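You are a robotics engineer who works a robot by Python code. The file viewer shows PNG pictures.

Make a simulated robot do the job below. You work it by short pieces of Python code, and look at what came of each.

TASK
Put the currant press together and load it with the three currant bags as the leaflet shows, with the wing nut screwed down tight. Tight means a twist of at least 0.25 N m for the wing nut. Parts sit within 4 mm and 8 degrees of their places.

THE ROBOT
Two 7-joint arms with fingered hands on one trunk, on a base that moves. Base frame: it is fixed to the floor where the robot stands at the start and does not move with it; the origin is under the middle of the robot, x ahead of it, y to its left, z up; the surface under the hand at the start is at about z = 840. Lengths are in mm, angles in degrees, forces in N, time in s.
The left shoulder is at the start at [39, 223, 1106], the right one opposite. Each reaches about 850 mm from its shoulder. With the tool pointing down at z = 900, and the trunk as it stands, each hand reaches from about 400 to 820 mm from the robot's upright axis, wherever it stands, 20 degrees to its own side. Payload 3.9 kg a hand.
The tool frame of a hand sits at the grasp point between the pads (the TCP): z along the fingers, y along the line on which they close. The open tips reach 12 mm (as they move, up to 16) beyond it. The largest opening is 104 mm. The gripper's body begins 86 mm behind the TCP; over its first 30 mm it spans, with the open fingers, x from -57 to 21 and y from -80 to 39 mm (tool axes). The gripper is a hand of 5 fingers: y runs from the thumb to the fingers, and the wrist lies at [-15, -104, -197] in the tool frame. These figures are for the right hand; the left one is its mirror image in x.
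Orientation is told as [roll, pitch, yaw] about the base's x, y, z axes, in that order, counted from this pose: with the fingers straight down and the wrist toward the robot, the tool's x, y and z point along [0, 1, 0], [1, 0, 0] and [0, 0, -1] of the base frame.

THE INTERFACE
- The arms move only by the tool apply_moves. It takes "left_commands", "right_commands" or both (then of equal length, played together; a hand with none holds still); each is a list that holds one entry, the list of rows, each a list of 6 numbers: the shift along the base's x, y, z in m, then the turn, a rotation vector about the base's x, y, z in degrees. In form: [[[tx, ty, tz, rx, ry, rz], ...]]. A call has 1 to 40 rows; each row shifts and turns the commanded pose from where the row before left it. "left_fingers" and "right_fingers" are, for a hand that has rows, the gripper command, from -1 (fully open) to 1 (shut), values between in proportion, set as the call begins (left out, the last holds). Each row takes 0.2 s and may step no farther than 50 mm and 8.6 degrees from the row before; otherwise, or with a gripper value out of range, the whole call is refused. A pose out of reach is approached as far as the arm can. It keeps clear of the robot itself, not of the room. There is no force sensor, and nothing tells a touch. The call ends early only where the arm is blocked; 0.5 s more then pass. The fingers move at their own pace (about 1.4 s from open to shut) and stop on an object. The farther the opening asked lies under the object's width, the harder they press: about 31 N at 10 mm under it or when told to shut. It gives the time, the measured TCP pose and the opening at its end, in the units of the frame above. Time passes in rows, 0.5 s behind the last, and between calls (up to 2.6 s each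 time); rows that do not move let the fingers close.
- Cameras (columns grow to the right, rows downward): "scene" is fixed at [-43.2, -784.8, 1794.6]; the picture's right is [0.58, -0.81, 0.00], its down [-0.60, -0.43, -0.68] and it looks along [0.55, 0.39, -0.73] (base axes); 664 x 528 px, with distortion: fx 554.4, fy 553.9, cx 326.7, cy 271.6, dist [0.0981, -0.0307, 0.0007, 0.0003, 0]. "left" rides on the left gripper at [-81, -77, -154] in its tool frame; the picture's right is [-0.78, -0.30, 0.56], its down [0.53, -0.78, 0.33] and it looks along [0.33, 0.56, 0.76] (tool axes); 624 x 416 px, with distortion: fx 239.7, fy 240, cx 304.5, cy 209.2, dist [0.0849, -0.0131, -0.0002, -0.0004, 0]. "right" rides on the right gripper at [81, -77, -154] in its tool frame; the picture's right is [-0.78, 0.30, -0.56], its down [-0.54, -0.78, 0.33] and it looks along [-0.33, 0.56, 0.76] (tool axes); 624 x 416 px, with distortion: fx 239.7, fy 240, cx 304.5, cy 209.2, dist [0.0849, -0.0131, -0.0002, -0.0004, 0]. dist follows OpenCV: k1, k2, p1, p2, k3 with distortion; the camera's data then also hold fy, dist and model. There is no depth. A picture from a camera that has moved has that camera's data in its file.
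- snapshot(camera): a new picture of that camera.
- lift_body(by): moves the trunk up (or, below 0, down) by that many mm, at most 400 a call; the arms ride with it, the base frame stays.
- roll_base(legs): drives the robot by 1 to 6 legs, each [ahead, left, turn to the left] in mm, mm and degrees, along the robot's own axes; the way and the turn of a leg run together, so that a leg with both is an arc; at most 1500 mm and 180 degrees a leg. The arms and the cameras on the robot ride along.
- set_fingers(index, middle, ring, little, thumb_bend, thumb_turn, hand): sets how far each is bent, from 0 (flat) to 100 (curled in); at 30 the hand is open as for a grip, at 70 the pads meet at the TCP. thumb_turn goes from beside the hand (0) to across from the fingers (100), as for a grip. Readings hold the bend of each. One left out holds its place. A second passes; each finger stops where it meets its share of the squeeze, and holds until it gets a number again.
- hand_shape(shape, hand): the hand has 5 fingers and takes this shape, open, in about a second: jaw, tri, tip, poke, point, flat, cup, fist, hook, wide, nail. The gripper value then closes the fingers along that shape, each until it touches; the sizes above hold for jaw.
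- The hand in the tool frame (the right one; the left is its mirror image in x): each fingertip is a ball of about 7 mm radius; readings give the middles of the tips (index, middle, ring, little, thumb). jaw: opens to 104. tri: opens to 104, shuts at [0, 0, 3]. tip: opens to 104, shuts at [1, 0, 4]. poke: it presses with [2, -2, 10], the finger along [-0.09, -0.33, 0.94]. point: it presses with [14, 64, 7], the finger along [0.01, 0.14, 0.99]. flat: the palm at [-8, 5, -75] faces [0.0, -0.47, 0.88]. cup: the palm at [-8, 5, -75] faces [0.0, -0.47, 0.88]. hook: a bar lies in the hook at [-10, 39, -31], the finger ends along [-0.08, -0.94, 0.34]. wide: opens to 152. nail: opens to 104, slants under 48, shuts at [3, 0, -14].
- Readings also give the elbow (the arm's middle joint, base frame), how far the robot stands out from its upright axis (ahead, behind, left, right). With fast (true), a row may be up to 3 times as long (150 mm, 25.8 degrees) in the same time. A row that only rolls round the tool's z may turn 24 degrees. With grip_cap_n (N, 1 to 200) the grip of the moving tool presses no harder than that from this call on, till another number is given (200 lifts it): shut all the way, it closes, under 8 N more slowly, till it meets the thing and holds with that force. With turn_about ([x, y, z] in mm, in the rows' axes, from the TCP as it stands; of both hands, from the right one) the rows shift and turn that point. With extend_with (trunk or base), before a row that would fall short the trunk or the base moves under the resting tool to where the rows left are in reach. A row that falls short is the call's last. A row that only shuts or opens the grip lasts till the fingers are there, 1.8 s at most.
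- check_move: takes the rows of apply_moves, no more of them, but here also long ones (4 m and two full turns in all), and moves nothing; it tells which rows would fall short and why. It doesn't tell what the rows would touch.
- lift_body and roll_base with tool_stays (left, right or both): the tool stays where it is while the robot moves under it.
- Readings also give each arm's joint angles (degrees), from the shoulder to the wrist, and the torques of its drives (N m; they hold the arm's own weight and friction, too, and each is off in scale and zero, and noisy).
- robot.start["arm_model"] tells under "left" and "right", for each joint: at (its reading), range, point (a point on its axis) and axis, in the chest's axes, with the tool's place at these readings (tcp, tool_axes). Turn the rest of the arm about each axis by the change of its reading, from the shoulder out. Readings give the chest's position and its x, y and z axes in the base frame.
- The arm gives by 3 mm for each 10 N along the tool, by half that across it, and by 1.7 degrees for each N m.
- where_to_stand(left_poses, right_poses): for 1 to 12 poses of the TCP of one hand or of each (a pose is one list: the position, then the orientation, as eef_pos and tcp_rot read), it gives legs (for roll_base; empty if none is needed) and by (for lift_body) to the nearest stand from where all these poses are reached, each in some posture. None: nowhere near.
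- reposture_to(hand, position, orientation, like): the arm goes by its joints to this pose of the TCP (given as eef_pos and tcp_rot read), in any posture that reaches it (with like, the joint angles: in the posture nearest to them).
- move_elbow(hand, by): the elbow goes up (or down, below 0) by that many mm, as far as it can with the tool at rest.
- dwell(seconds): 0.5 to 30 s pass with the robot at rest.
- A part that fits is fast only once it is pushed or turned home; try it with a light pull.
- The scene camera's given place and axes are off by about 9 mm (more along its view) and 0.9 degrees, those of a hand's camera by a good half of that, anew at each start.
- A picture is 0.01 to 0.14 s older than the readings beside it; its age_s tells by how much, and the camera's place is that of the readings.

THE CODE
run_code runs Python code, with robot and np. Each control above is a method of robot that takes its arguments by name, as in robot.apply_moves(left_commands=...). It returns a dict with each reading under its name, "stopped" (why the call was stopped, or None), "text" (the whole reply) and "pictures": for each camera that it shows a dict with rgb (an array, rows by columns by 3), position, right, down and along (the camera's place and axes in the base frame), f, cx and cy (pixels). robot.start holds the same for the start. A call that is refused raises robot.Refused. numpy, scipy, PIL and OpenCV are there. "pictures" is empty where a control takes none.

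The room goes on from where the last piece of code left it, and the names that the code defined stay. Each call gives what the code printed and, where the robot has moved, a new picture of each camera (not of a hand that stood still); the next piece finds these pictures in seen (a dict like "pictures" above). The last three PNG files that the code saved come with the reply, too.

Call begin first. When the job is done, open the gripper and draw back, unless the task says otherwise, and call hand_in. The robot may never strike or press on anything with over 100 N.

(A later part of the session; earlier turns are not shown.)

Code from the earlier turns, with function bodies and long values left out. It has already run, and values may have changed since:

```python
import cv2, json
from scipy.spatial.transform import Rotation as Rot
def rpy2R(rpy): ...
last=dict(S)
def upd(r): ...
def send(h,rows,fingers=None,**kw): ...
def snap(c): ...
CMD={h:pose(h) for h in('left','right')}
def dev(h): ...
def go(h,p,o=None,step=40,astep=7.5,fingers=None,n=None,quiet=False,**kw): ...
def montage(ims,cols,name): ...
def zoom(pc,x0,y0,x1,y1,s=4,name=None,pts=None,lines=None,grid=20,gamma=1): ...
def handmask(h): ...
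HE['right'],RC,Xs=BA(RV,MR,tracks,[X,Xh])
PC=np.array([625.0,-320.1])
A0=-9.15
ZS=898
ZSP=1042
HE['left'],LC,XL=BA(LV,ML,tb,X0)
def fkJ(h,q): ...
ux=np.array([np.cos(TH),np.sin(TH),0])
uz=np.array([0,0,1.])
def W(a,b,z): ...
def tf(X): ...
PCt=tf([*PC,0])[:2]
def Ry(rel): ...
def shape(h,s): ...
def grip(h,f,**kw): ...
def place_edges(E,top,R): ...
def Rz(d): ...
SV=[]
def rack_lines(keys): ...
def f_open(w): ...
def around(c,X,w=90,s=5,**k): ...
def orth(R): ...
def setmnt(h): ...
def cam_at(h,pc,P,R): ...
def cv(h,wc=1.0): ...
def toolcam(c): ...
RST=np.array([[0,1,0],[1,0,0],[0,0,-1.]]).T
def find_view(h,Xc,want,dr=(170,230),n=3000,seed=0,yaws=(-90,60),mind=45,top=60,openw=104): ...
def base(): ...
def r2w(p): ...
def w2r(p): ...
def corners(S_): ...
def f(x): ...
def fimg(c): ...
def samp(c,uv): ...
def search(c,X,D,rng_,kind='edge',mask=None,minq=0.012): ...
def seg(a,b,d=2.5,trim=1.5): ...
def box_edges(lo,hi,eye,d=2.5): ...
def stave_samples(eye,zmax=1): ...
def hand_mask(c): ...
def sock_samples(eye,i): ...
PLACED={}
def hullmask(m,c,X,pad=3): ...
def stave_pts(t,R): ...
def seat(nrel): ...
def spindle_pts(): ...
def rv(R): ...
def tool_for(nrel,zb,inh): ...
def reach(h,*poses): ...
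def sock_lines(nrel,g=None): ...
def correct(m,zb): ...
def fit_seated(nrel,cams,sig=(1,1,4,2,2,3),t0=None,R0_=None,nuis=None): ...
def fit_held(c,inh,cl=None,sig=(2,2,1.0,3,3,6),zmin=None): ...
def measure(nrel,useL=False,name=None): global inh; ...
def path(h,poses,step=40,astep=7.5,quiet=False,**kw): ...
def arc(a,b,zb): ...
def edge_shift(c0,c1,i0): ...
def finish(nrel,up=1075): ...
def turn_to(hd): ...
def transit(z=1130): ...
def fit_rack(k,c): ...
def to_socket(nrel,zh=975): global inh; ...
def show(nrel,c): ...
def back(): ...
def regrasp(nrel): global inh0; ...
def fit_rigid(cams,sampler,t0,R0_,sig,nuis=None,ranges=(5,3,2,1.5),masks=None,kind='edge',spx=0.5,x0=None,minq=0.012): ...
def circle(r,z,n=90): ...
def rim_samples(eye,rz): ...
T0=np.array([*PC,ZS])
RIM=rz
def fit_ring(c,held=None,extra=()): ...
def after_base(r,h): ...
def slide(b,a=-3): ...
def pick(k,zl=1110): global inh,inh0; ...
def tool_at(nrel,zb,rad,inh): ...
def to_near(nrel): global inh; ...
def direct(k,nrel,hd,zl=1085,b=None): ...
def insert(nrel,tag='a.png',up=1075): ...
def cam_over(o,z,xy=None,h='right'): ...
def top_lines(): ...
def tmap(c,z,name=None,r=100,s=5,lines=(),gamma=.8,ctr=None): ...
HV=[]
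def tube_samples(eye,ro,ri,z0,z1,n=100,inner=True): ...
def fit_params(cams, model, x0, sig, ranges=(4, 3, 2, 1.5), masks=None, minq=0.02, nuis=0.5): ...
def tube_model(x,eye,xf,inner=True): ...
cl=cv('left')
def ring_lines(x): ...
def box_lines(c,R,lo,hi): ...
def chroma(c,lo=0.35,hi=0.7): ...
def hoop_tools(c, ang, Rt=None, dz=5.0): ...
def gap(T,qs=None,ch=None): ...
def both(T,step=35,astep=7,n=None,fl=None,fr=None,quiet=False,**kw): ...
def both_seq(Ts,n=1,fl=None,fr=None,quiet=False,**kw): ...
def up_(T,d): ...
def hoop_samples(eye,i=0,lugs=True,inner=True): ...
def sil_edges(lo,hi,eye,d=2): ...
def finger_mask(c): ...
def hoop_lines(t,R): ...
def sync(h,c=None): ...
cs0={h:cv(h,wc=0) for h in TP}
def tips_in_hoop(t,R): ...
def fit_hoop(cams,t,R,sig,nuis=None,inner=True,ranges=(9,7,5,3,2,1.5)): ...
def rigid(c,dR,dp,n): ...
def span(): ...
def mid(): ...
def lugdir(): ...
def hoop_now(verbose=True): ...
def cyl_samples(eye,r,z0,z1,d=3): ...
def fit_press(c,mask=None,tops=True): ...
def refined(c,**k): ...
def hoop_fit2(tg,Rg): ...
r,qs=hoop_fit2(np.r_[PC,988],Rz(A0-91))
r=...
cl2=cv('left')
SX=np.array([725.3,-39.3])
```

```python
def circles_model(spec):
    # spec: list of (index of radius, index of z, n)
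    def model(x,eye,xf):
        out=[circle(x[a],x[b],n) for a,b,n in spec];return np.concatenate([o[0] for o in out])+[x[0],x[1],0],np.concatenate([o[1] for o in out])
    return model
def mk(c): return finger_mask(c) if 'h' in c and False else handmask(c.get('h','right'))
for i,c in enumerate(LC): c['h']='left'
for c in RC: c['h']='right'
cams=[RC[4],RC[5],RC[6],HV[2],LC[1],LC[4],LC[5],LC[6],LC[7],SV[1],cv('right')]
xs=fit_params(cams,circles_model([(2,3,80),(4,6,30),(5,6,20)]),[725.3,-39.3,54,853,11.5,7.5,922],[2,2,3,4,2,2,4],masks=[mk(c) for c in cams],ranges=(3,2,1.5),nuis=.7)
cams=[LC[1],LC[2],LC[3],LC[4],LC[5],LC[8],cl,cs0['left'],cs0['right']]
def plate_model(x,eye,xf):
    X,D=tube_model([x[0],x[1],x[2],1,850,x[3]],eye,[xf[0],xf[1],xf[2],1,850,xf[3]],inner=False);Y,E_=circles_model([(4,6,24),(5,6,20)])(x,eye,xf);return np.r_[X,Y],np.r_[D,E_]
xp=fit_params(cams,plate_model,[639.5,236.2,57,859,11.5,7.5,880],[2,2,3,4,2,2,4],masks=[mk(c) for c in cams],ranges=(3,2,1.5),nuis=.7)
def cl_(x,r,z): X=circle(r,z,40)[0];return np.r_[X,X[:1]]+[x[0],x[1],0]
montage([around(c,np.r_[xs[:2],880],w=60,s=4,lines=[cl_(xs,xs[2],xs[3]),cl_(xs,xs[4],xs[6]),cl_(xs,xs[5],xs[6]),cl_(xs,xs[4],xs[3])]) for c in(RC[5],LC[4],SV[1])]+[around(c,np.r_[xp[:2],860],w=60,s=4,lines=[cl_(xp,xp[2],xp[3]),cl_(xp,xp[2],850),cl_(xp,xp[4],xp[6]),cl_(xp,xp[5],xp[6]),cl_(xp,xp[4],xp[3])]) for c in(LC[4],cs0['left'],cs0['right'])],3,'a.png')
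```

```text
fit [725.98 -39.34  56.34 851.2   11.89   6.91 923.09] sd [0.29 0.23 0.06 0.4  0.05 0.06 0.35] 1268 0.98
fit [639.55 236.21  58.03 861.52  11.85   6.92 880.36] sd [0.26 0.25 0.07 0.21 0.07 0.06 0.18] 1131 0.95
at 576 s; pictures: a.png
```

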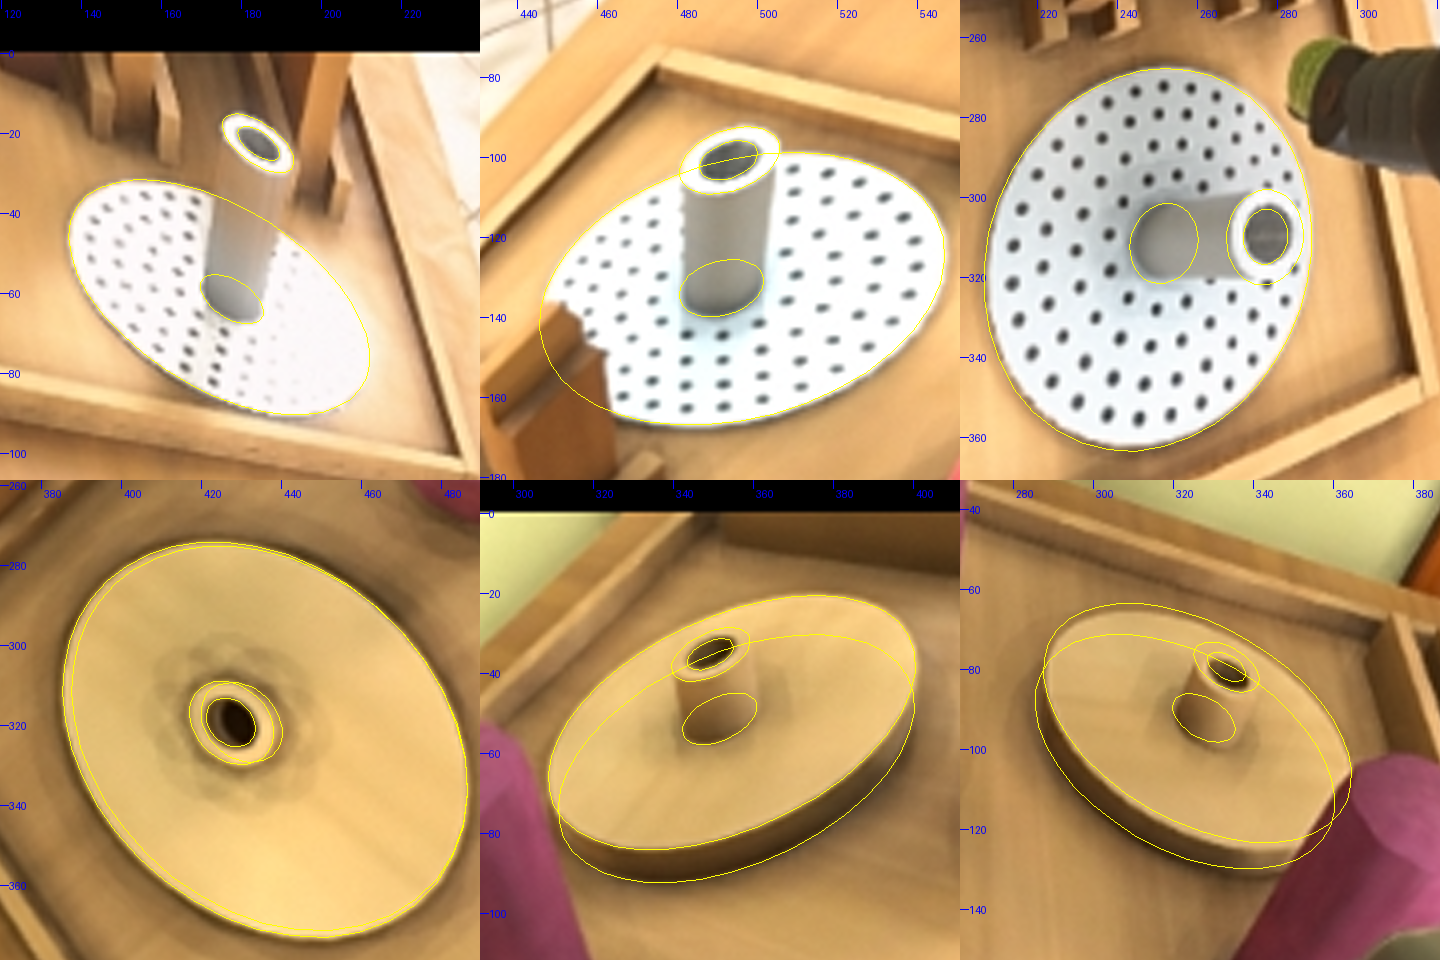

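```python
def Rr(o): return Rz(last['robot x, y, heading'][2])@rpy2R(o)
def park_left(): path('left',[(r2w([400,130,1130]),Rr((-25,3,0)))],quiet=True)
def look_left(p=(440,-60,1090)): path('left',[(r2w(p),Rr((-33,5,1.5)))],quiet=True)
park_left();path('right',[transit()])
turn_to(10.6);slide(0);turn_to(32)
shape('right','tri');SVc=np.array([726.0,-39.3]);
path('right',[(np.r_[SVc,1040],Ry(10)),(np.r_[SVc,965],Ry(10))],fingers=f_open(45));c=cv('right',wc=0);sync('right',c)
def sieve_samples(eye,i=0):
    o=[circle(56.3,-72,80),circle(11.9,0,30),circle(6.9,0,20),cyl_samples(eye,11.7,-66,-14)];X,D=np.concatenate([a[0] for a in o]),np.concatenate([a[1] for a in o])
    # drop disc points hidden by the tube
    t=np.linspace(0,1,30)[:,None,None];Q=X+(eye-X)*t*0.5;hid=((np.hypot(Q[...,0],Q[...,1])<14)&(Q[...,2]<2)).any(0)&(X[:,2]<-70)
    return X[~hid],D[~hid]
def sieve_lines(t,R): return [t+cl_([0,0],r,z)@R.T for r,z in((56.3,-72),(11.9,0),(6.9,0),(11.7,-72))]
r=fit_rigid([c],sieve_samples,np.r_[SVc,923.1],np.eye(3),(2,2,1.5,.1,.1,.01),masks=[hand_mask(c)],ranges=(4,3,2,1.5));print(r['t'],r['n'],r['inl'])
around(c,np.r_[SVc,890],w=80,name='a.png',lines=sieve_lines(r['t'],r['R']));
```

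```text
right [ 420.  -607.4 1129.4] [ -0.1   0.2 -33.3] dev [-1.27 -0.12 -0.6 ] [0.03 0.22 0.2 ] op 32.8 q [ 128   57 -113  105   76  -80   71]
base [-31.2, -214.3, 10.1] toward table 3.3 chest z 1196.3
base [-6.6, 1.0, 10.1] table frame [-6.68 -0.06] chest z 1196.0
base [-3.0, 1.8, 31.2] toward table -3.2 chest z 1195.3
right [726.5 -40.  964.3] [0.3 0.1 1.1] dev [ 0.5 -0.7 -0.7] [0.3  0.11 0.25] op 44.8 q [ 106   52 -119   79   67  -56   69]
[726.38 -40.16 921.86] 128 0.8828125
at 589 s; pictures: scene, right, left, a.png
```

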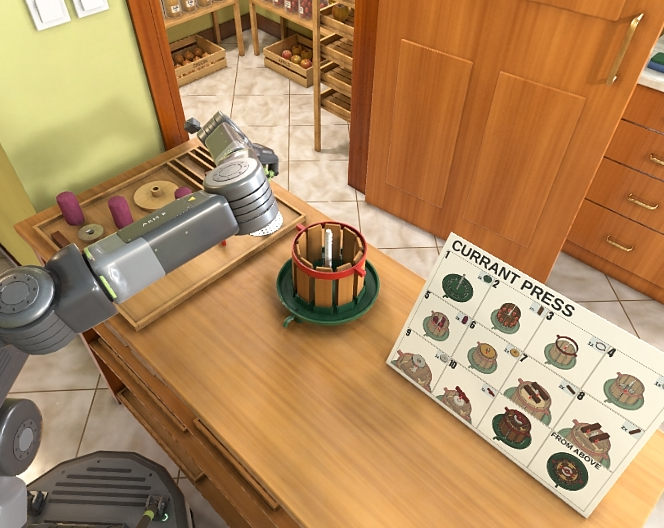

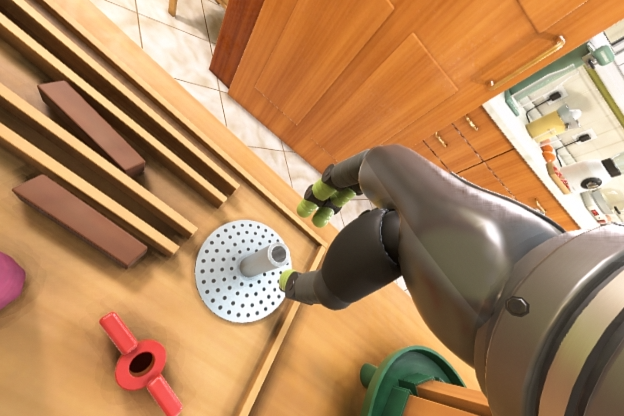

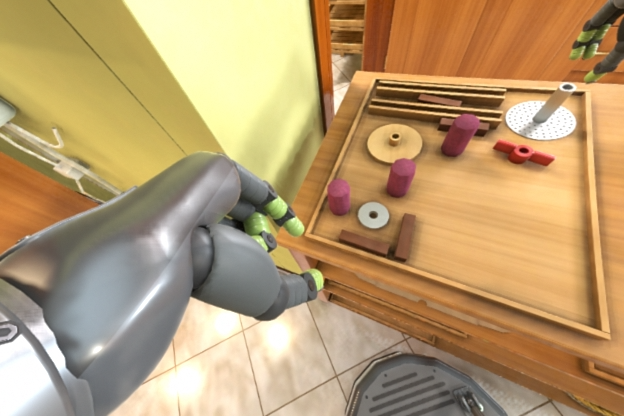

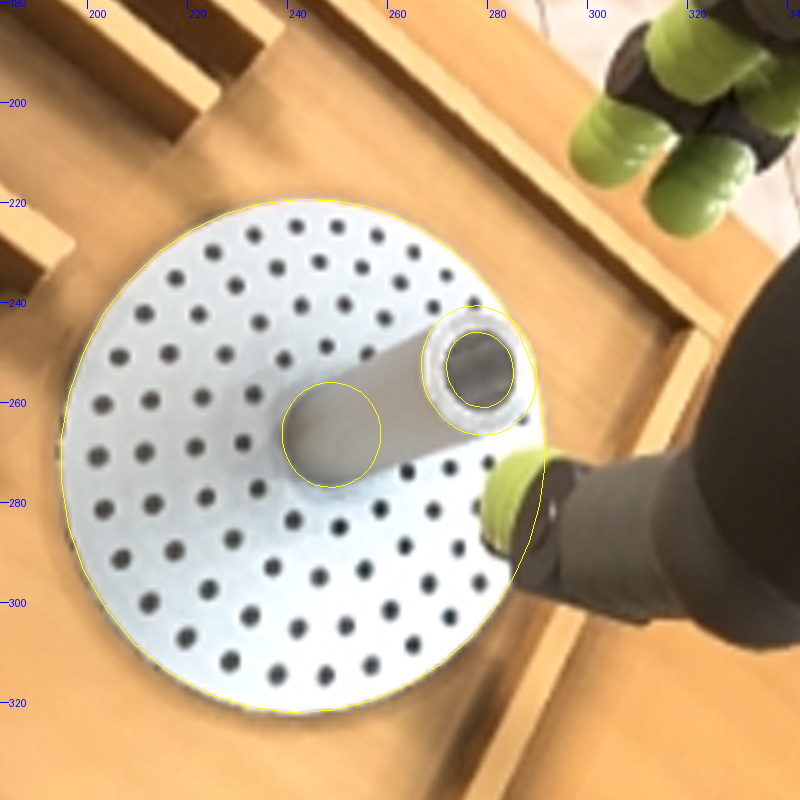

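```python
pg=np.r_[r['t'][:2],r['t'][2]-5.5]-Ry(10)@[0,0.5,0]
path('right',[(pg+[0,0,20],Ry(10)),(pg,Ry(10))],step=10)
grip('right',f_open(15));send('right',[[0]*6]*2)
path('right',[(pg+[0,0,24],Ry(10))],step=8)
def fit_in_hand(sampler,inh0,sig,useL=False,ranges=(6,4,3,2,1.5),prep=lambda c:c,minq=.012):
    c=cv('right');P,R=c['tcp'];cams=[c]+([cv('left')] if useL else [])
    r=fit_rigid([prep(x) for x in cams],sampler,P+R@inh0[0],R@inh0[1],sig,nuis=[0,2][:len(cams)],masks=[finger_mask(x) for x in cams],ranges=ranges,minq=minq)
    r['inh']=(R.T@(r['t']-P),R.T@r['R']);r['cams']=cams;print('  inh',r['inh'][0],rv(r['inh'][1]@inh0[1].T),r['n'],round(r['inl'],2),'op',last['right_opening']);return r
inhS=(np.array([0,0.5,-5.5]),RST)
r=fit_in_hand(sieve_samples,inhS,(2,2,1.5,3,3,.01));c=r['cams'][0];around(c,r['t']-[0,0,30],w=80,name='a.png',lines=sieve_lines(r['t'],r['R']));print(last['right_fingertips'])
```

```text
right [726.2 -39.2 917.5] [-0.2 -0.1  1.1] dev [0.32 0.96 1.14] [-0.2  -0.1   0.25] op 44.8 q [ 100   52 -119   78   62  -52   73]
right opening 17.1 bend [63.0, 66.0, 99.0, 100.0, 63.0, 100.0] tips [[9.5, 16.3, 4.5], [-8.6, 13.1, 2.6], [-25.8, -6.7, -61.0], [-35.9, -7.7, -67.3], [-0.4, -14.3, 1.9]]
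right [727.3 -39.5 943.8] [-0.1 -0.3  1.1] dev [1.42 0.66 3.44] [-0.09 -0.3   0.25] op 14.5 q [ 103   52 -118   79   64  -54   71]
  inh [ 0.54 -3.58 -6.22] [-6.71 -1.25  0.01] 44 0.55 op 14.5
[[9.1, 13.3, 4.0], [-9.0, 14.9, 4.3], [-25.1, -6.6, -56.1], [-35.7, -8.5, -63.0], [0.0, -15.0, 2.9]]
at 595 s; pictures: scene, right, a.png
```

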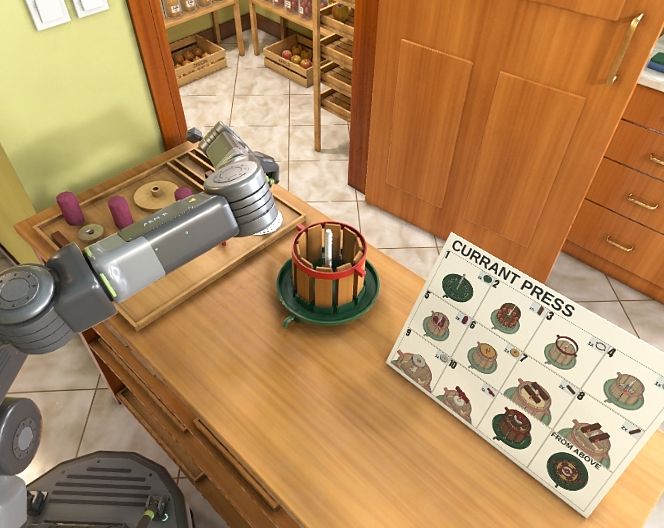

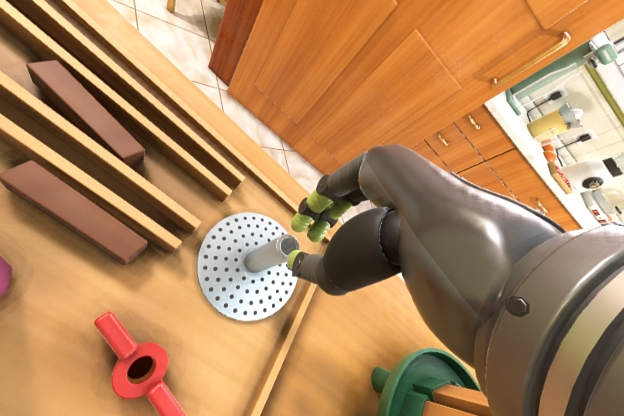

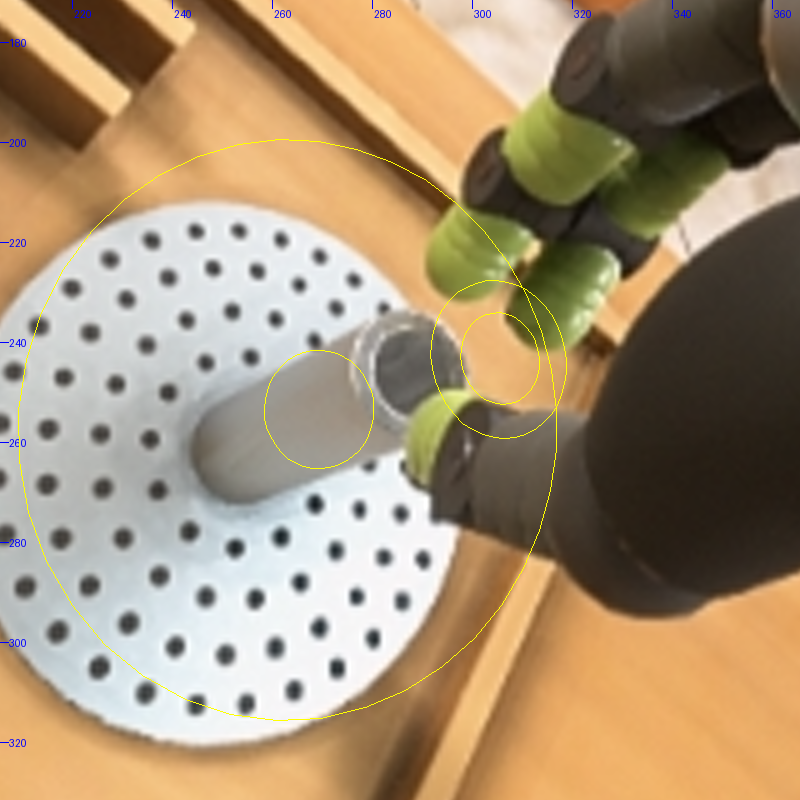

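```python
path('right',[(pg+[0,0,45],Ry(10))],fingers=f_open(45));send('right',[[0]*6]*2);c=cv('right',wc=0);sync('right',c)
r=fit_rigid([c],sieve_samples,np.r_[SVc,922.5],np.eye(3),(3,3,1.5,.1,.1,.01),masks=[hand_mask(c)],ranges=(6,4,3,2,1.5));print(r['t'],r['n'],r['inl'])
pg=np.r_[r['t'][:2],922.5-7]-Ry(10)@[0,0.5,0]
path('right',[(pg+[0,0,20],Ry(10)),(pg,Ry(10))],step=10)
grip('right',f_open(8));send('right',[[0]*6]*2)
path('right',[(pg+[0,0,15],Ry(10))],step=5)
inhS=(np.array([0,0.5,-7]),RST)
r=fit_in_hand(sieve_samples,inhS,(2,2,1.5,3,3,.01));c=r['cams'][0];around(c,r['t']-[0,0,30],w=80,name='a.png',lines=sieve_lines(r['t'],r['R']));print(last['right_fingertips'])
```

```text
right [724.8 -40.4 964.4] [-0.2 -0.2  1.1] dev [-1.08 -0.24  3.04] [-0.2  -0.2   0.25] op 42.0 q [ 105   52 -118   80   66  -56   70]
[727.67 -38.33 922.57] 135 0.9037037037037037
right [728.1 -38.4 914.8] [-0.2  0.   0.6] dev [ 0.93 -0.06 -0.7 ] [-0.2  -0.   -0.25] op 43.8 q [  99   51 -118   77   62  -52   73]
right opening 14.1 bend [65.0, 68.0, 99.0, 100.0, 63.0, 100.0] tips [[8.8, 13.7, 4.3], [-10.5, 10.8, 2.4], [-24.7, -7.4, -61.0], [-36.4, -7.3, -67.0], [-1.8, -14.4, 2.2]]
right [727.6 -38.4 928.9] [-0.2 -0.1  0.6] dev [ 0.43 -0.06 -1.6 ] [-0.2  -0.1  -0.25] op 14.8 q [ 100   51 -118   78   63  -54   72]
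  inh [ 1.17  0.49 -7.88] [ 0.95  0.03 -0.  ] 75 0.96 op 14.8
[[7.8, 13.9, 3.5], [-9.3, 11.1, 1.6], [-25.4, -4.6, -66.3], [-37.4, -5.5, -70.2], [0.6, -15.1, 1.5]]
at 601 s; pictures: scene, right, a.png
```

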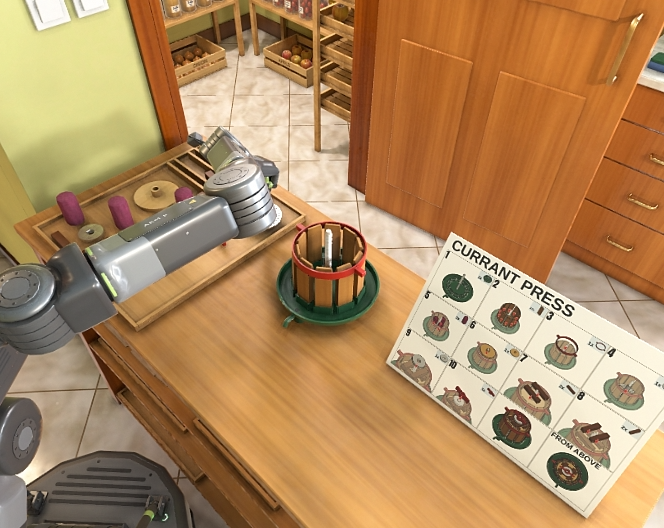

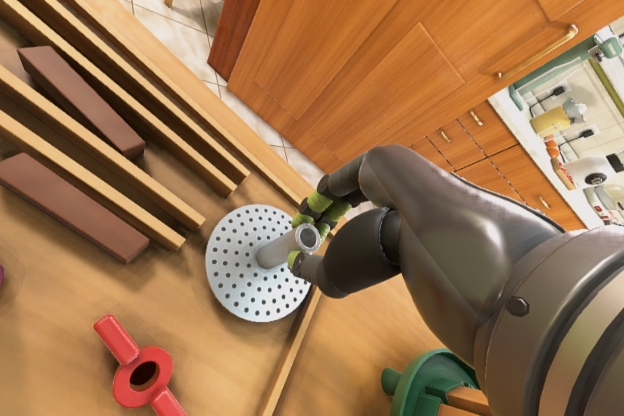

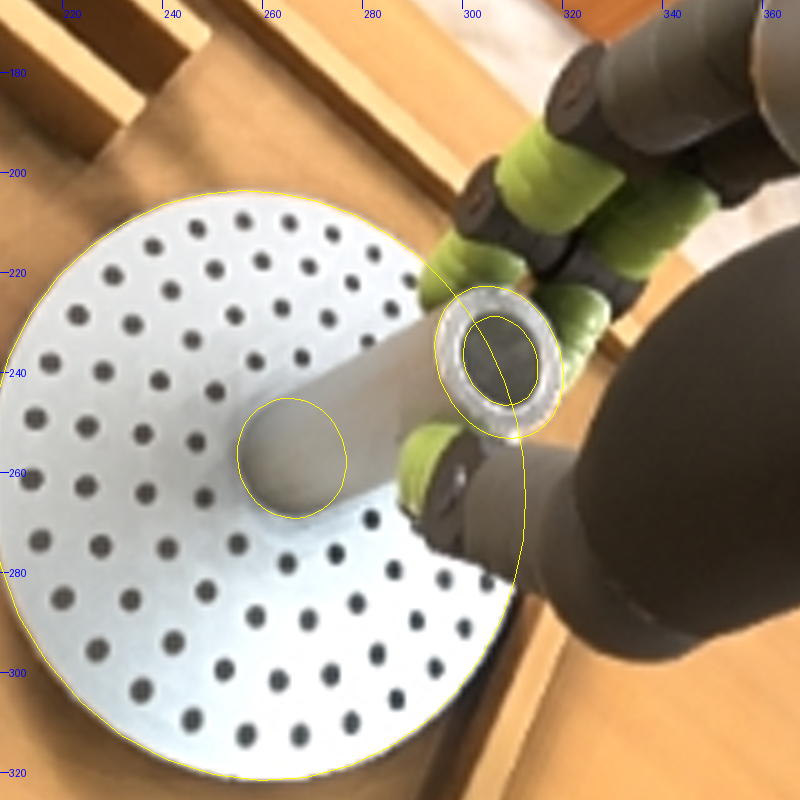

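```python
upd(robot.dwell(seconds=3));r=fit_in_hand(sieve_samples,r['inh'],(2,2,1.5,3,3,.01))
def tool_to(inh,t,yaw):
    # object upright with its origin at t, hand near the given yaw
    Rt=Ry(yaw);z=Rt@inh[1][:,2];ax=np.cross(z,uz);Rt=Rot.from_rotvec(ax).as_matrix()@Rt;return np.array(t)-Rt@inh[0],Rt
if abs(r['inh'][0][2]+7.9)<1.2:
    a=(pg+[0,0,110],Ry(10));b=(W(690,-40,1135),Ry(15));d=tool_to(r['inh'],np.r_[PC,ZSP+74+14],20)
    if reach('right',a,b,d,tool_to(r['inh'],np.r_[PC,978],20)):
        path('right',[a,b,d],step=25);r=fit_in_hand(sieve_samples,r['inh'],(2,2,1.5,3,3,.01),True)
        montage([around(c,r['t']-[0,0,70],w=90,s=4.4,lines=sieve_lines(r['t'],r['R'])+[cl_(PC,4.9,ZSP)]) for c in r['cams']],2,'a.png')
```

```text
inh [ 1.27  0.88 -7.73] [ 0.36  0.18 -0.  ] 63 0.92 op 14.2
right [ 624.  -322.5 1122. ] [-0.5 -1.2 10.6] dev [-0.55 -0.99 -0.26] [-0.3   0.05 -0.26] op 14.1 q [ 134   99 -104   98   75  -83   17]
  inh [ 1.79  0.11 -7.5 ] [-0.31  0.39  0.01] 61 0.92 op 14.1
at 609 s; pictures: scene, right, a.png
```

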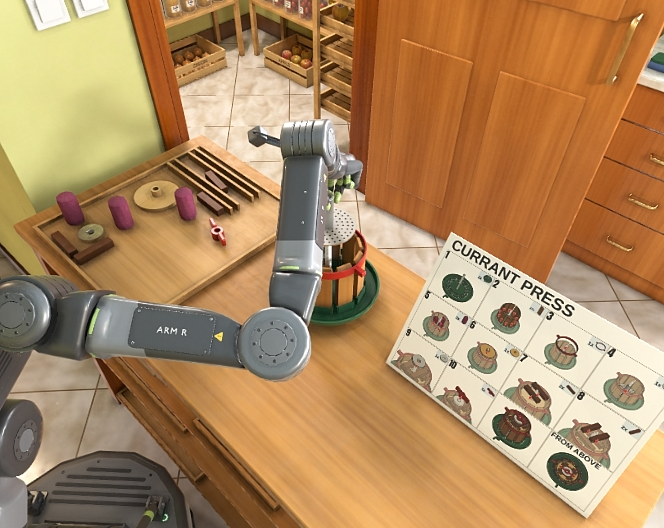

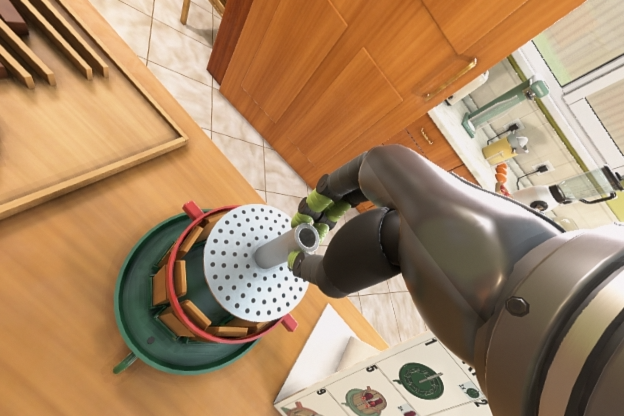

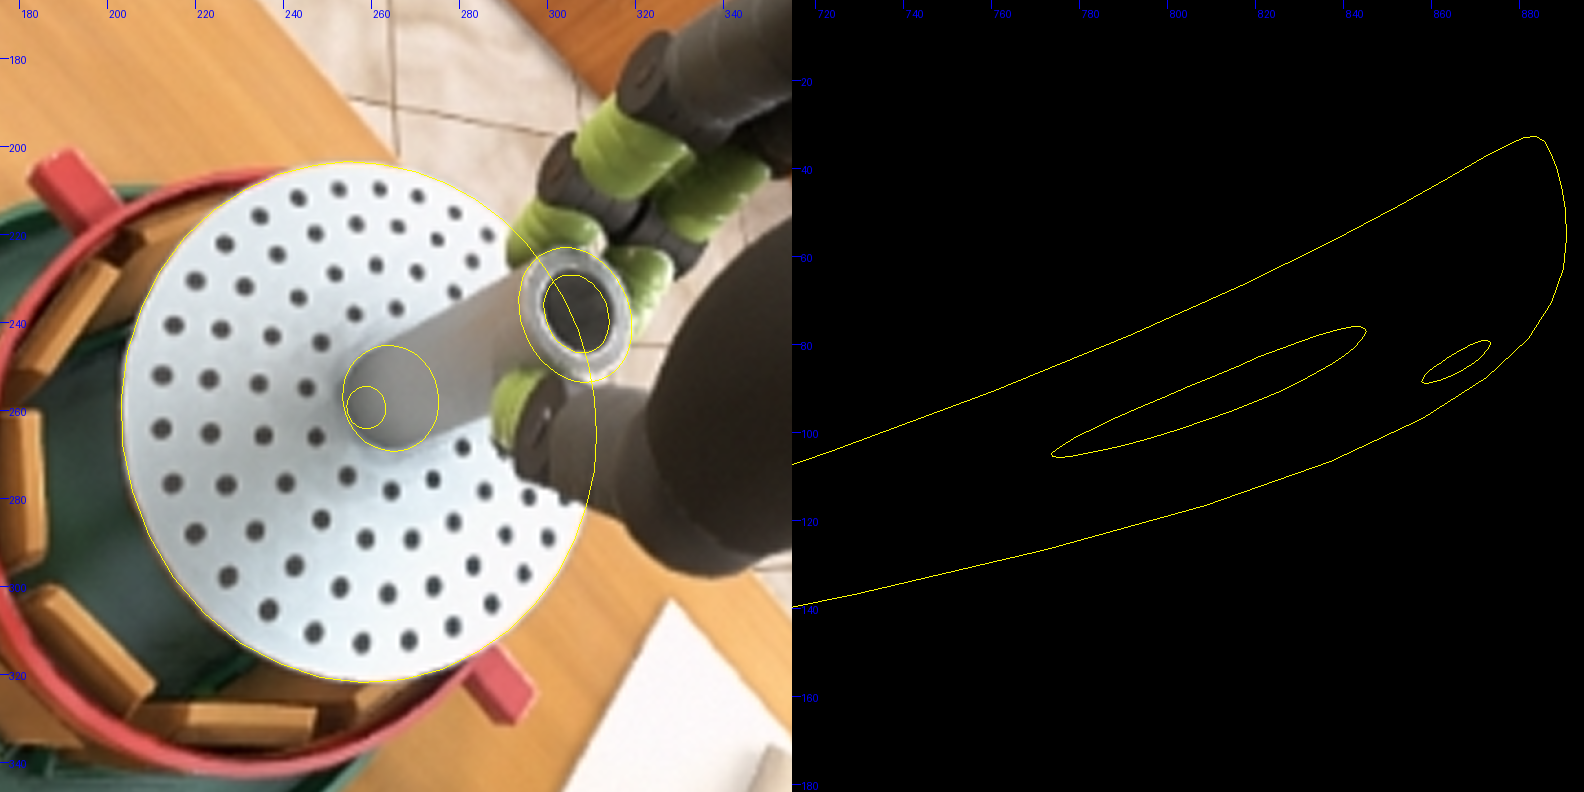

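```python
def press_fix(c,extra=()):
    m=finger_mask(c)
    for X in extra: hullmask(m,c,X,3)
    v=chroma(c)['v'];m2=m.copy();m2[cv2.dilate((v>0.45).astype(np.uint8),np.ones((7,7),np.uint8))>0]=0
    for n_ in PLACED: hullmask(m2,c,stave_pts(*seat(n_)))
    def sm(eye,i):
        if i==0: return rim_samples(eye,RIM)
        X,D=circle(77.3,997.5-ZS,120);k=((eye-X)[:,:2]*X[:,:2]).sum(1)<0;k&=np.abs(X[:,0])>14;return X[k],D[k]
    g=fit_rigid([c,chroma(c,.25,.55)],sm,T0,Rz(A0),[1.0,1.0,.7,.1,.1,.01],nuis=[0,1.0],ranges=(3,2,1.5),masks=[m2,m],minq=.04)
    print('  press',g['x'][:6],[len(x[0]) for x in g['M']],round(g['inl'],2),'hoop off',g['x'][9:12]);return g
def thread_step(sampler,inh,hlen,zb,hull,sig=(2,2,1.5,3,3,.01),move=True,**k):
    r=fit_in_hand(sampler,inh,sig,**k);c=r['cams'][0];g=press_fix(c,[r['t']+np.array(hull)@r['R'].T])
    tip=g['t']+g['R']@[0,0,ZSP-ZS];bot=r['t']+r['R']@[0,0,-hlen];e_=bot-tip;tilt=r['R'][:2,2]*57.3;print('  bore-spindle',e_,'tilt',tilt)
    dR=Rot.from_rotvec(np.cross(r['R'][:,2],uz)).as_matrix();P,R=c['tcp'];Pn=tip+[0,0,zb-ZSP]+dR@(P-bot)
    r['next']=(CMD['right'][0]+Pn-P,dR@CMD['right'][1]);r['e']=e_;r['tilt']=tilt
    if move: path('right',[r['next']],step=6,quiet=True)
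    return r
hullS=np.r_[circle(57,-72,16)[0],circle(13,0,8)[0]]
r=thread_step(sieve_samples,r['inh'],74,ZSP+4,hullS);r=thread_step(sieve_samples,r['inh'],74,ZSP+3,hullS)
i0=r['inh'];p,R=CMD['right']
if np.abs(r['e'][:2]).max()<1.2:
    for dz in(7,14):
        path('right',[(p-[0,0,dz],R)],step=2.5);r=fit_in_hand(sieve_samples,r['inh'],(2,2,3,3,3,.01))
        if np.abs(r['inh'][0]-i0[0]).max()>2.5: break
c=r['cams'][0];around(c,r['t']-[0,0,30],w=80,name='a.png',lines=sieve_lines(r['t'],r['R']));
```

```text
inh [ 1.73  0.24 -7.57] [0.08 0.04 0.  ] 64 0.94 op 14.1
  press [ 0.44  0.28 -0.15  0.02  0.    0.  ] [17, 15] 0.97 hoop off [ 0.17 -0.83 -0.38]
  bore-spindle [-1.71  0.07 13.8 ] tilt [-0.05 -0.28]
  inh [ 2.95  0.58 -7.26] [ 0.16 -0.59 -0.01] 44 0.93 op 14.1
  press [ 0.05 -0.57 -0.07  0.02  0.01 -0.  ] [25, 15] 1.0 hoop off [ 0.42 -0.99 -0.56]
  bore-spindle [0.43 2.29 3.28] tilt [-0.03  0.39]
at 611 s; pictures: scene, right, a.png
```

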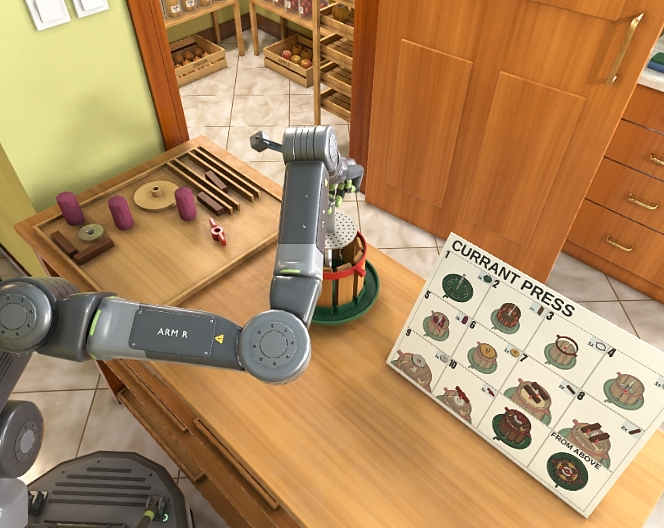

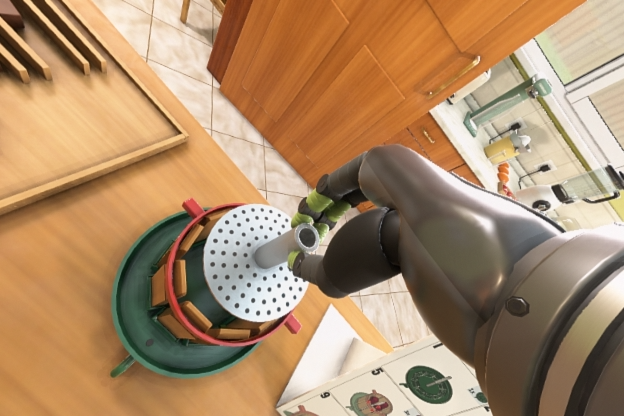

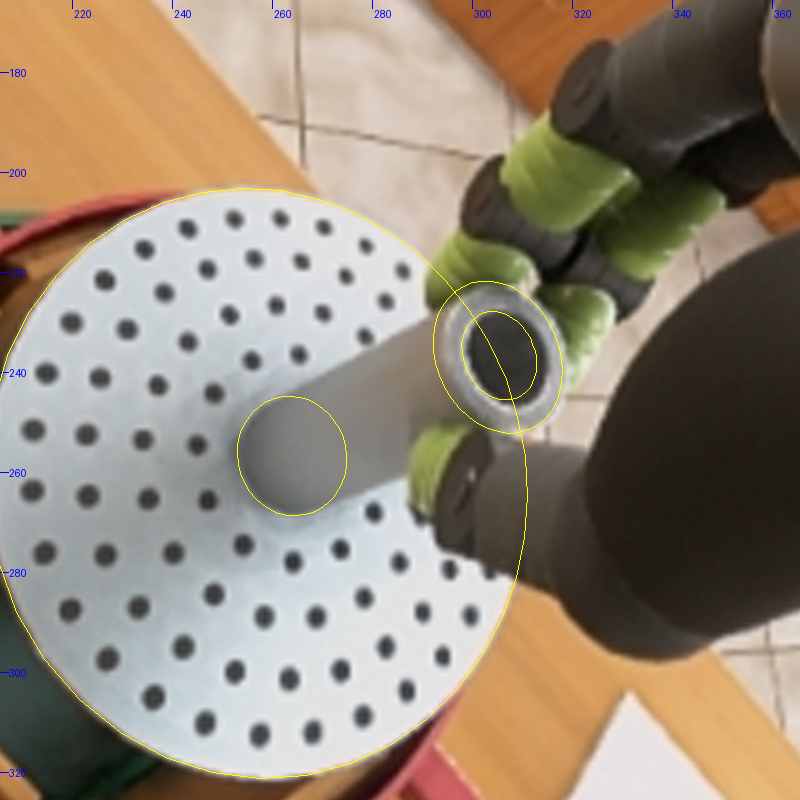

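```python
def fit_in_hand(sampler,inh0,sig,useL=False,ranges=(6,4,3,2,1.5),prep=lambda c:c,minq=.012,maskf=None):
    maskf=maskf or hand_mask
    c=cv('right');P,R=c['tcp'];cams=[c]+([cv('left')] if useL else [])
    r=fit_rigid([prep(x) for x in cams],sampler,P+R@inh0[0],R@inh0[1],sig,nuis=[0,2][:len(cams)],masks=[maskf(x) for x in cams],ranges=ranges,minq=minq)
    r['inh']=(R.T@(r['t']-P),R.T@r['R']);r['cams']=cams;print('  inh',r['inh'][0],rv(r['inh'][1]@inh0[1].T),r['n'],round(r['inl'],2),'op',last['right_opening']);return r
def thread(sampler,inh,hlen,hull,depths=(7,14),tol=1.0,**k):
    for it in range(4):
        r=thread_step(sampler,inh,hlen,ZSP+3,hull,**k);inh=r['inh']
        if np.abs(r['e'][:2]).max()<tol and np.abs(r['tilt']).max()<1.5: break
    else: raise RuntimeError('not centred')
    p,R=CMD['right'];k.pop('sig',None)
    for dz in depths:
        path('right',[(p-[0,0,dz],R)],step=2.5);r=fit_in_hand(sampler,r['inh'],(2,2,3,3,3,.01),**k)
        if np.abs(r['inh'][0]-inh[0]).max()>2.5: print('SLIP');r['slip']=True;break
    return r
r=thread(sieve_samples,r['inh'],74,hullS)
c=r['cams'][0];around(c,r['t']-[0,0,30],w=80,name='a.png',lines=sieve_lines(r['t'],r['R']));
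```

```text
inh [ 1.91  0.64 -7.78] [0.23 0.69 0.01] 119 0.9 op 14.1
  press [ 0.65 -0.18 -0.16  0.02  0.01  0.  ] [23, 17] 1.0 hoop off [ 0.4  -0.99 -0.67]
  bore-spindle [ 0.47 -0.27  3.18] tilt [ 0.33 -0.29]
right [ 625.  -322.7 1102.8] [-0.5 -1.2 10.6] dev [-0.09  0.69 -2.2 ] [-0.12  0.29 -0.26] op 14.1 q [ 134  100 -105   99   74  -81   17]
  inh [ 1.83  0.61 -7.9 ] [-0.04 -0.06 -0.  ] 120 0.86 op 14.1
right [ 625.4 -323.1 1096.1] [-0.5 -1.1 10.6] dev [ 0.31  0.29 -1.9 ] [-0.14  0.39 -0.26] op 14.1 q [ 133  100 -105   99   74  -80   18]
  inh [ 1.82  0.59 -7.93] [0.02 0.03 0.  ] 115 0.87 op 14.1
at 614 s; pictures: scene, right, a.png
```

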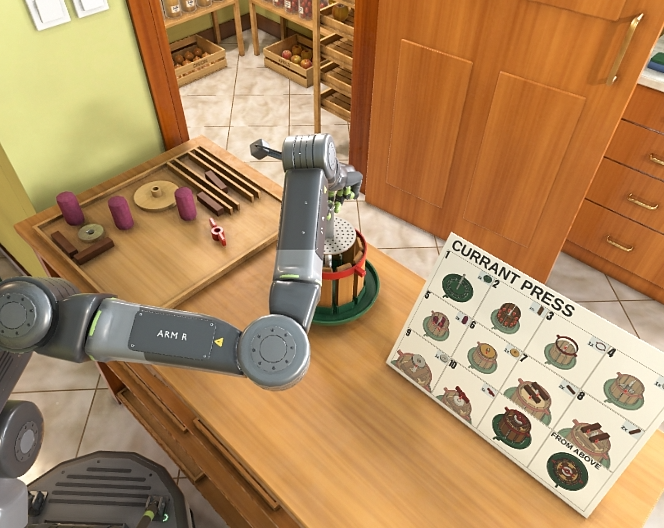

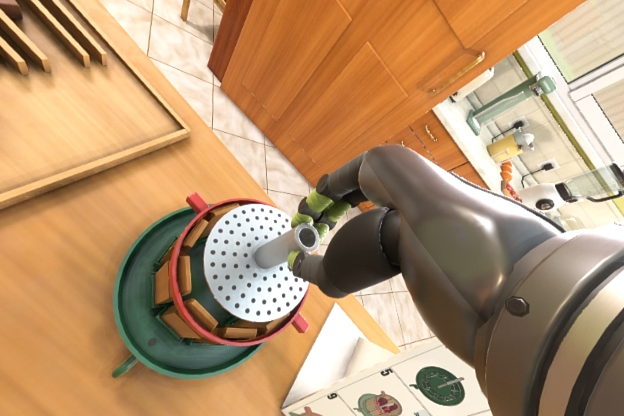

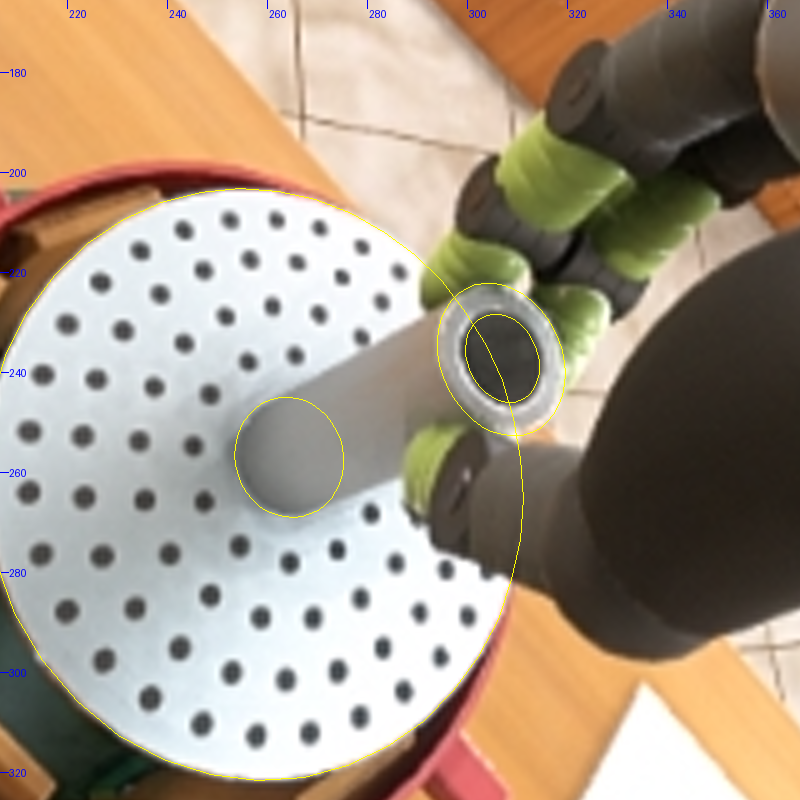

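```python
p,R=CMD['right']
for z in(1062,1025,1000,985):
    path('right',[([p[0],p[1],z+1.5],R)],step=7);print(last['right_joint torques'],last['right_fingertips'][0],last['right_fingertips'][4])
    if dev('right')[0][2]>2: break
c=cv('right');around(c,CMD['right'][0]+[0,0,20],w=100,name='a.png',gamma=.7);
```

```text
right [ 625.3 -323.4 1061.5] [-0.4 -1.1 10.6] dev [ 0.21 -0.01 -2.  ] [-0.04  0.41 -0.26] op 14.1 q [ 130  103 -108  100   73  -74   18]
[3.14, -7.85, 11.48, 1.4, -0.29, 1.54, 0.13] [9.4, 14.3, 3.8] [0.5, -15.0, 2.6]
right [ 625.9 -322.4 1023.9] [-0.5 -1.1 10.6] dev [ 0.81  0.99 -2.6 ] [-0.14  0.39 -0.26] op 14.1 q [ 129  105 -113  101   71  -69   19]
[3.14, -7.44, 11.83, 1.51, -0.34, 1.51, 0.04] [9.4, 14.3, 3.8] [0.5, -15.0, 2.6]
right [ 625.  -323.   999.1] [-0.4 -1.2 10.6] dev [-0.09  0.39 -2.4 ] [-0.03  0.31 -0.26] op 14.1 q [ 127  106 -115  102   70  -64   20]
[3.41, -8.17, 11.51, 1.14, -0.22, 1.52, -0.02] [9.4, 14.3, 3.8] [0.5, -15.0, 2.6]
right [ 622.7 -321.5  985.1] [-0.5 -1.2 10.6] dev [-2.39  1.89 -1.4 ] [-0.12  0.29 -0.26] op 14.2 q [ 126  106 -117  102   69  -62   21]
[2.92, -7.27, 11.57, 2.39, 0.01, 1.08, 0.19] [10.4, 12.7, 4.3] [-0.6, -14.9, 2.1]
at 619 s; pictures: scene, right, a.png
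```

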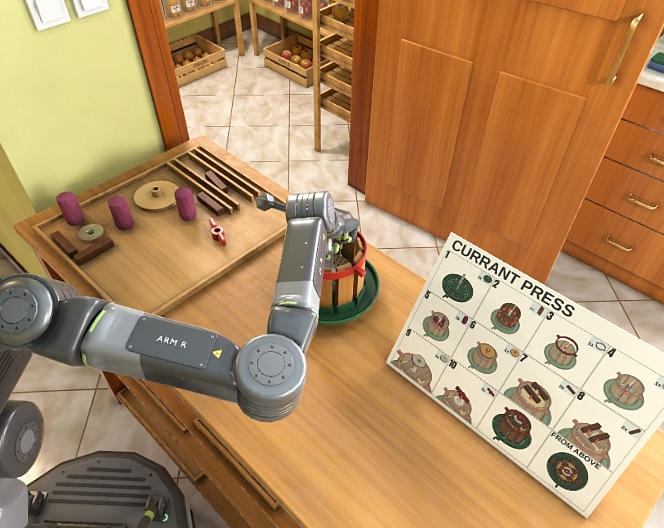

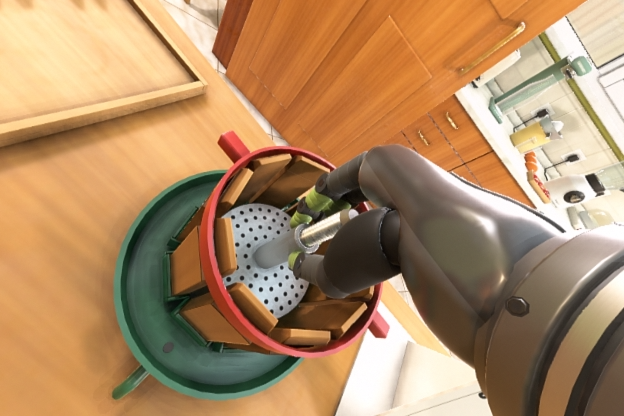

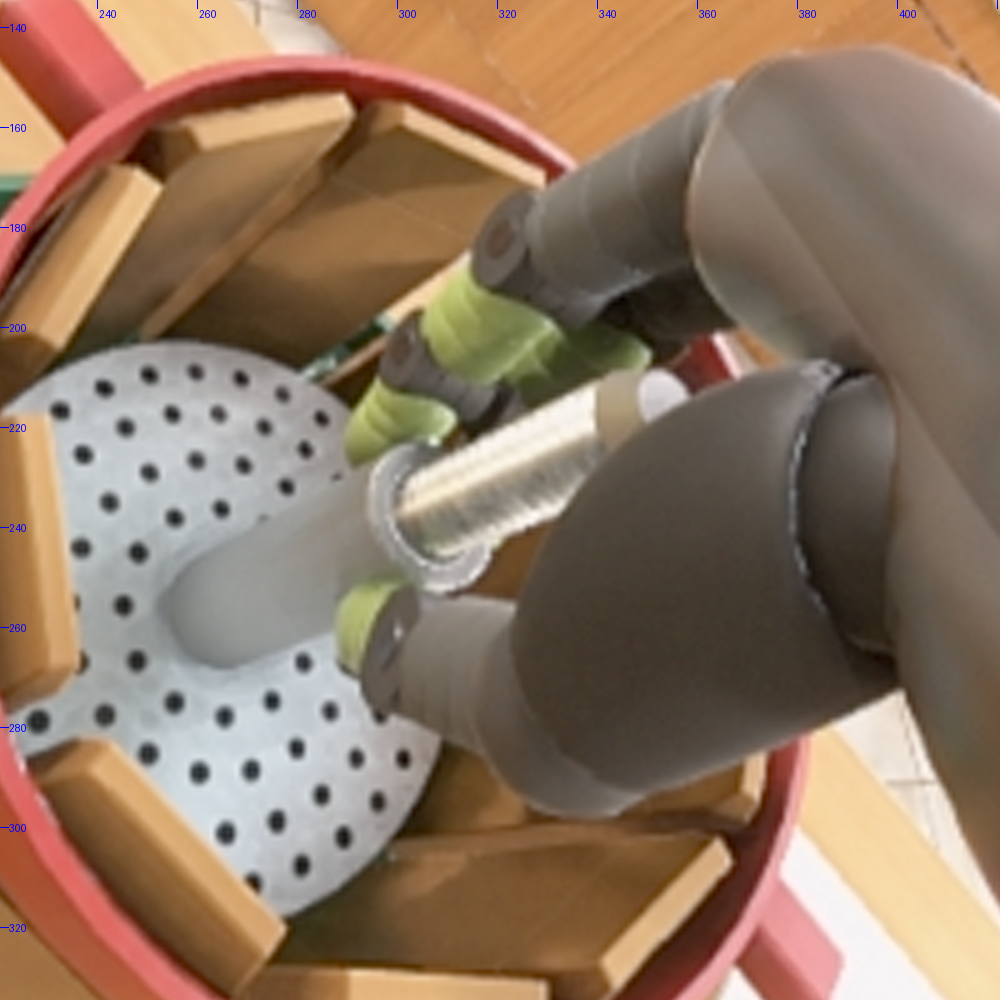

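```python
def rep(): print('  tq',last['right_joint torques'],'bend',last['right_bend'],'tips',last['right_fingertips'])
for i in range(2): upd(robot.dwell(seconds=.5));rep()
path('right',[([p[0],p[1],982.5],R)],step=2);rep()
zoom(snap('scene'),280,190,390,300,8,'a.png');
```

```text
tq [3.32, -7.18, 11.41, 2.18, 0.09, 0.98, 0.18] bend [65.0, 68.0, 100.0, 100.0, 63.0, 100.0] tips [[10.4, 12.7, 4.3], [-8.9, 10.7, 3.3], [-25.4, -4.6, -66.3], [-37.5, -4.8, -70.7], [-0.6, -14.9, 2.1]]
  tq [3.33, -7.91, 10.99, 2.2, 0.14, 1.09, 0.15] bend [65.0, 68.0, 100.0, 100.0, 63.0, 100.0] tips [[10.4, 12.7, 4.3], [-8.9, 10.7, 3.3], [-25.4, -4.6, -66.3], [-37.5, -4.8, -70.7], [-0.6, -14.9, 2.1]]
right [ 625.4 -321.9  981. ] [-0.5 -1.2 10.6] dev [ 0.31  1.49 -1.5 ] [-0.12  0.29 -0.26] op 14.5 q [ 125  106 -117  102   69  -61   21]
  tq [2.86, -7.57, 11.06, 2.54, 0.14, 1.22, 0.19] bend [65.0, 68.0, 100.0, 100.0, 63.0, 100.0] tips [[9.9, 14.5, 4.2], [-8.9, 10.7, 3.3], [-25.4, -4.6, -66.3], [-37.5, -4.8, -70.7], [-0.3, -15.1, 1.1]]
at 621 s; pictures: scene, right, a.png
```

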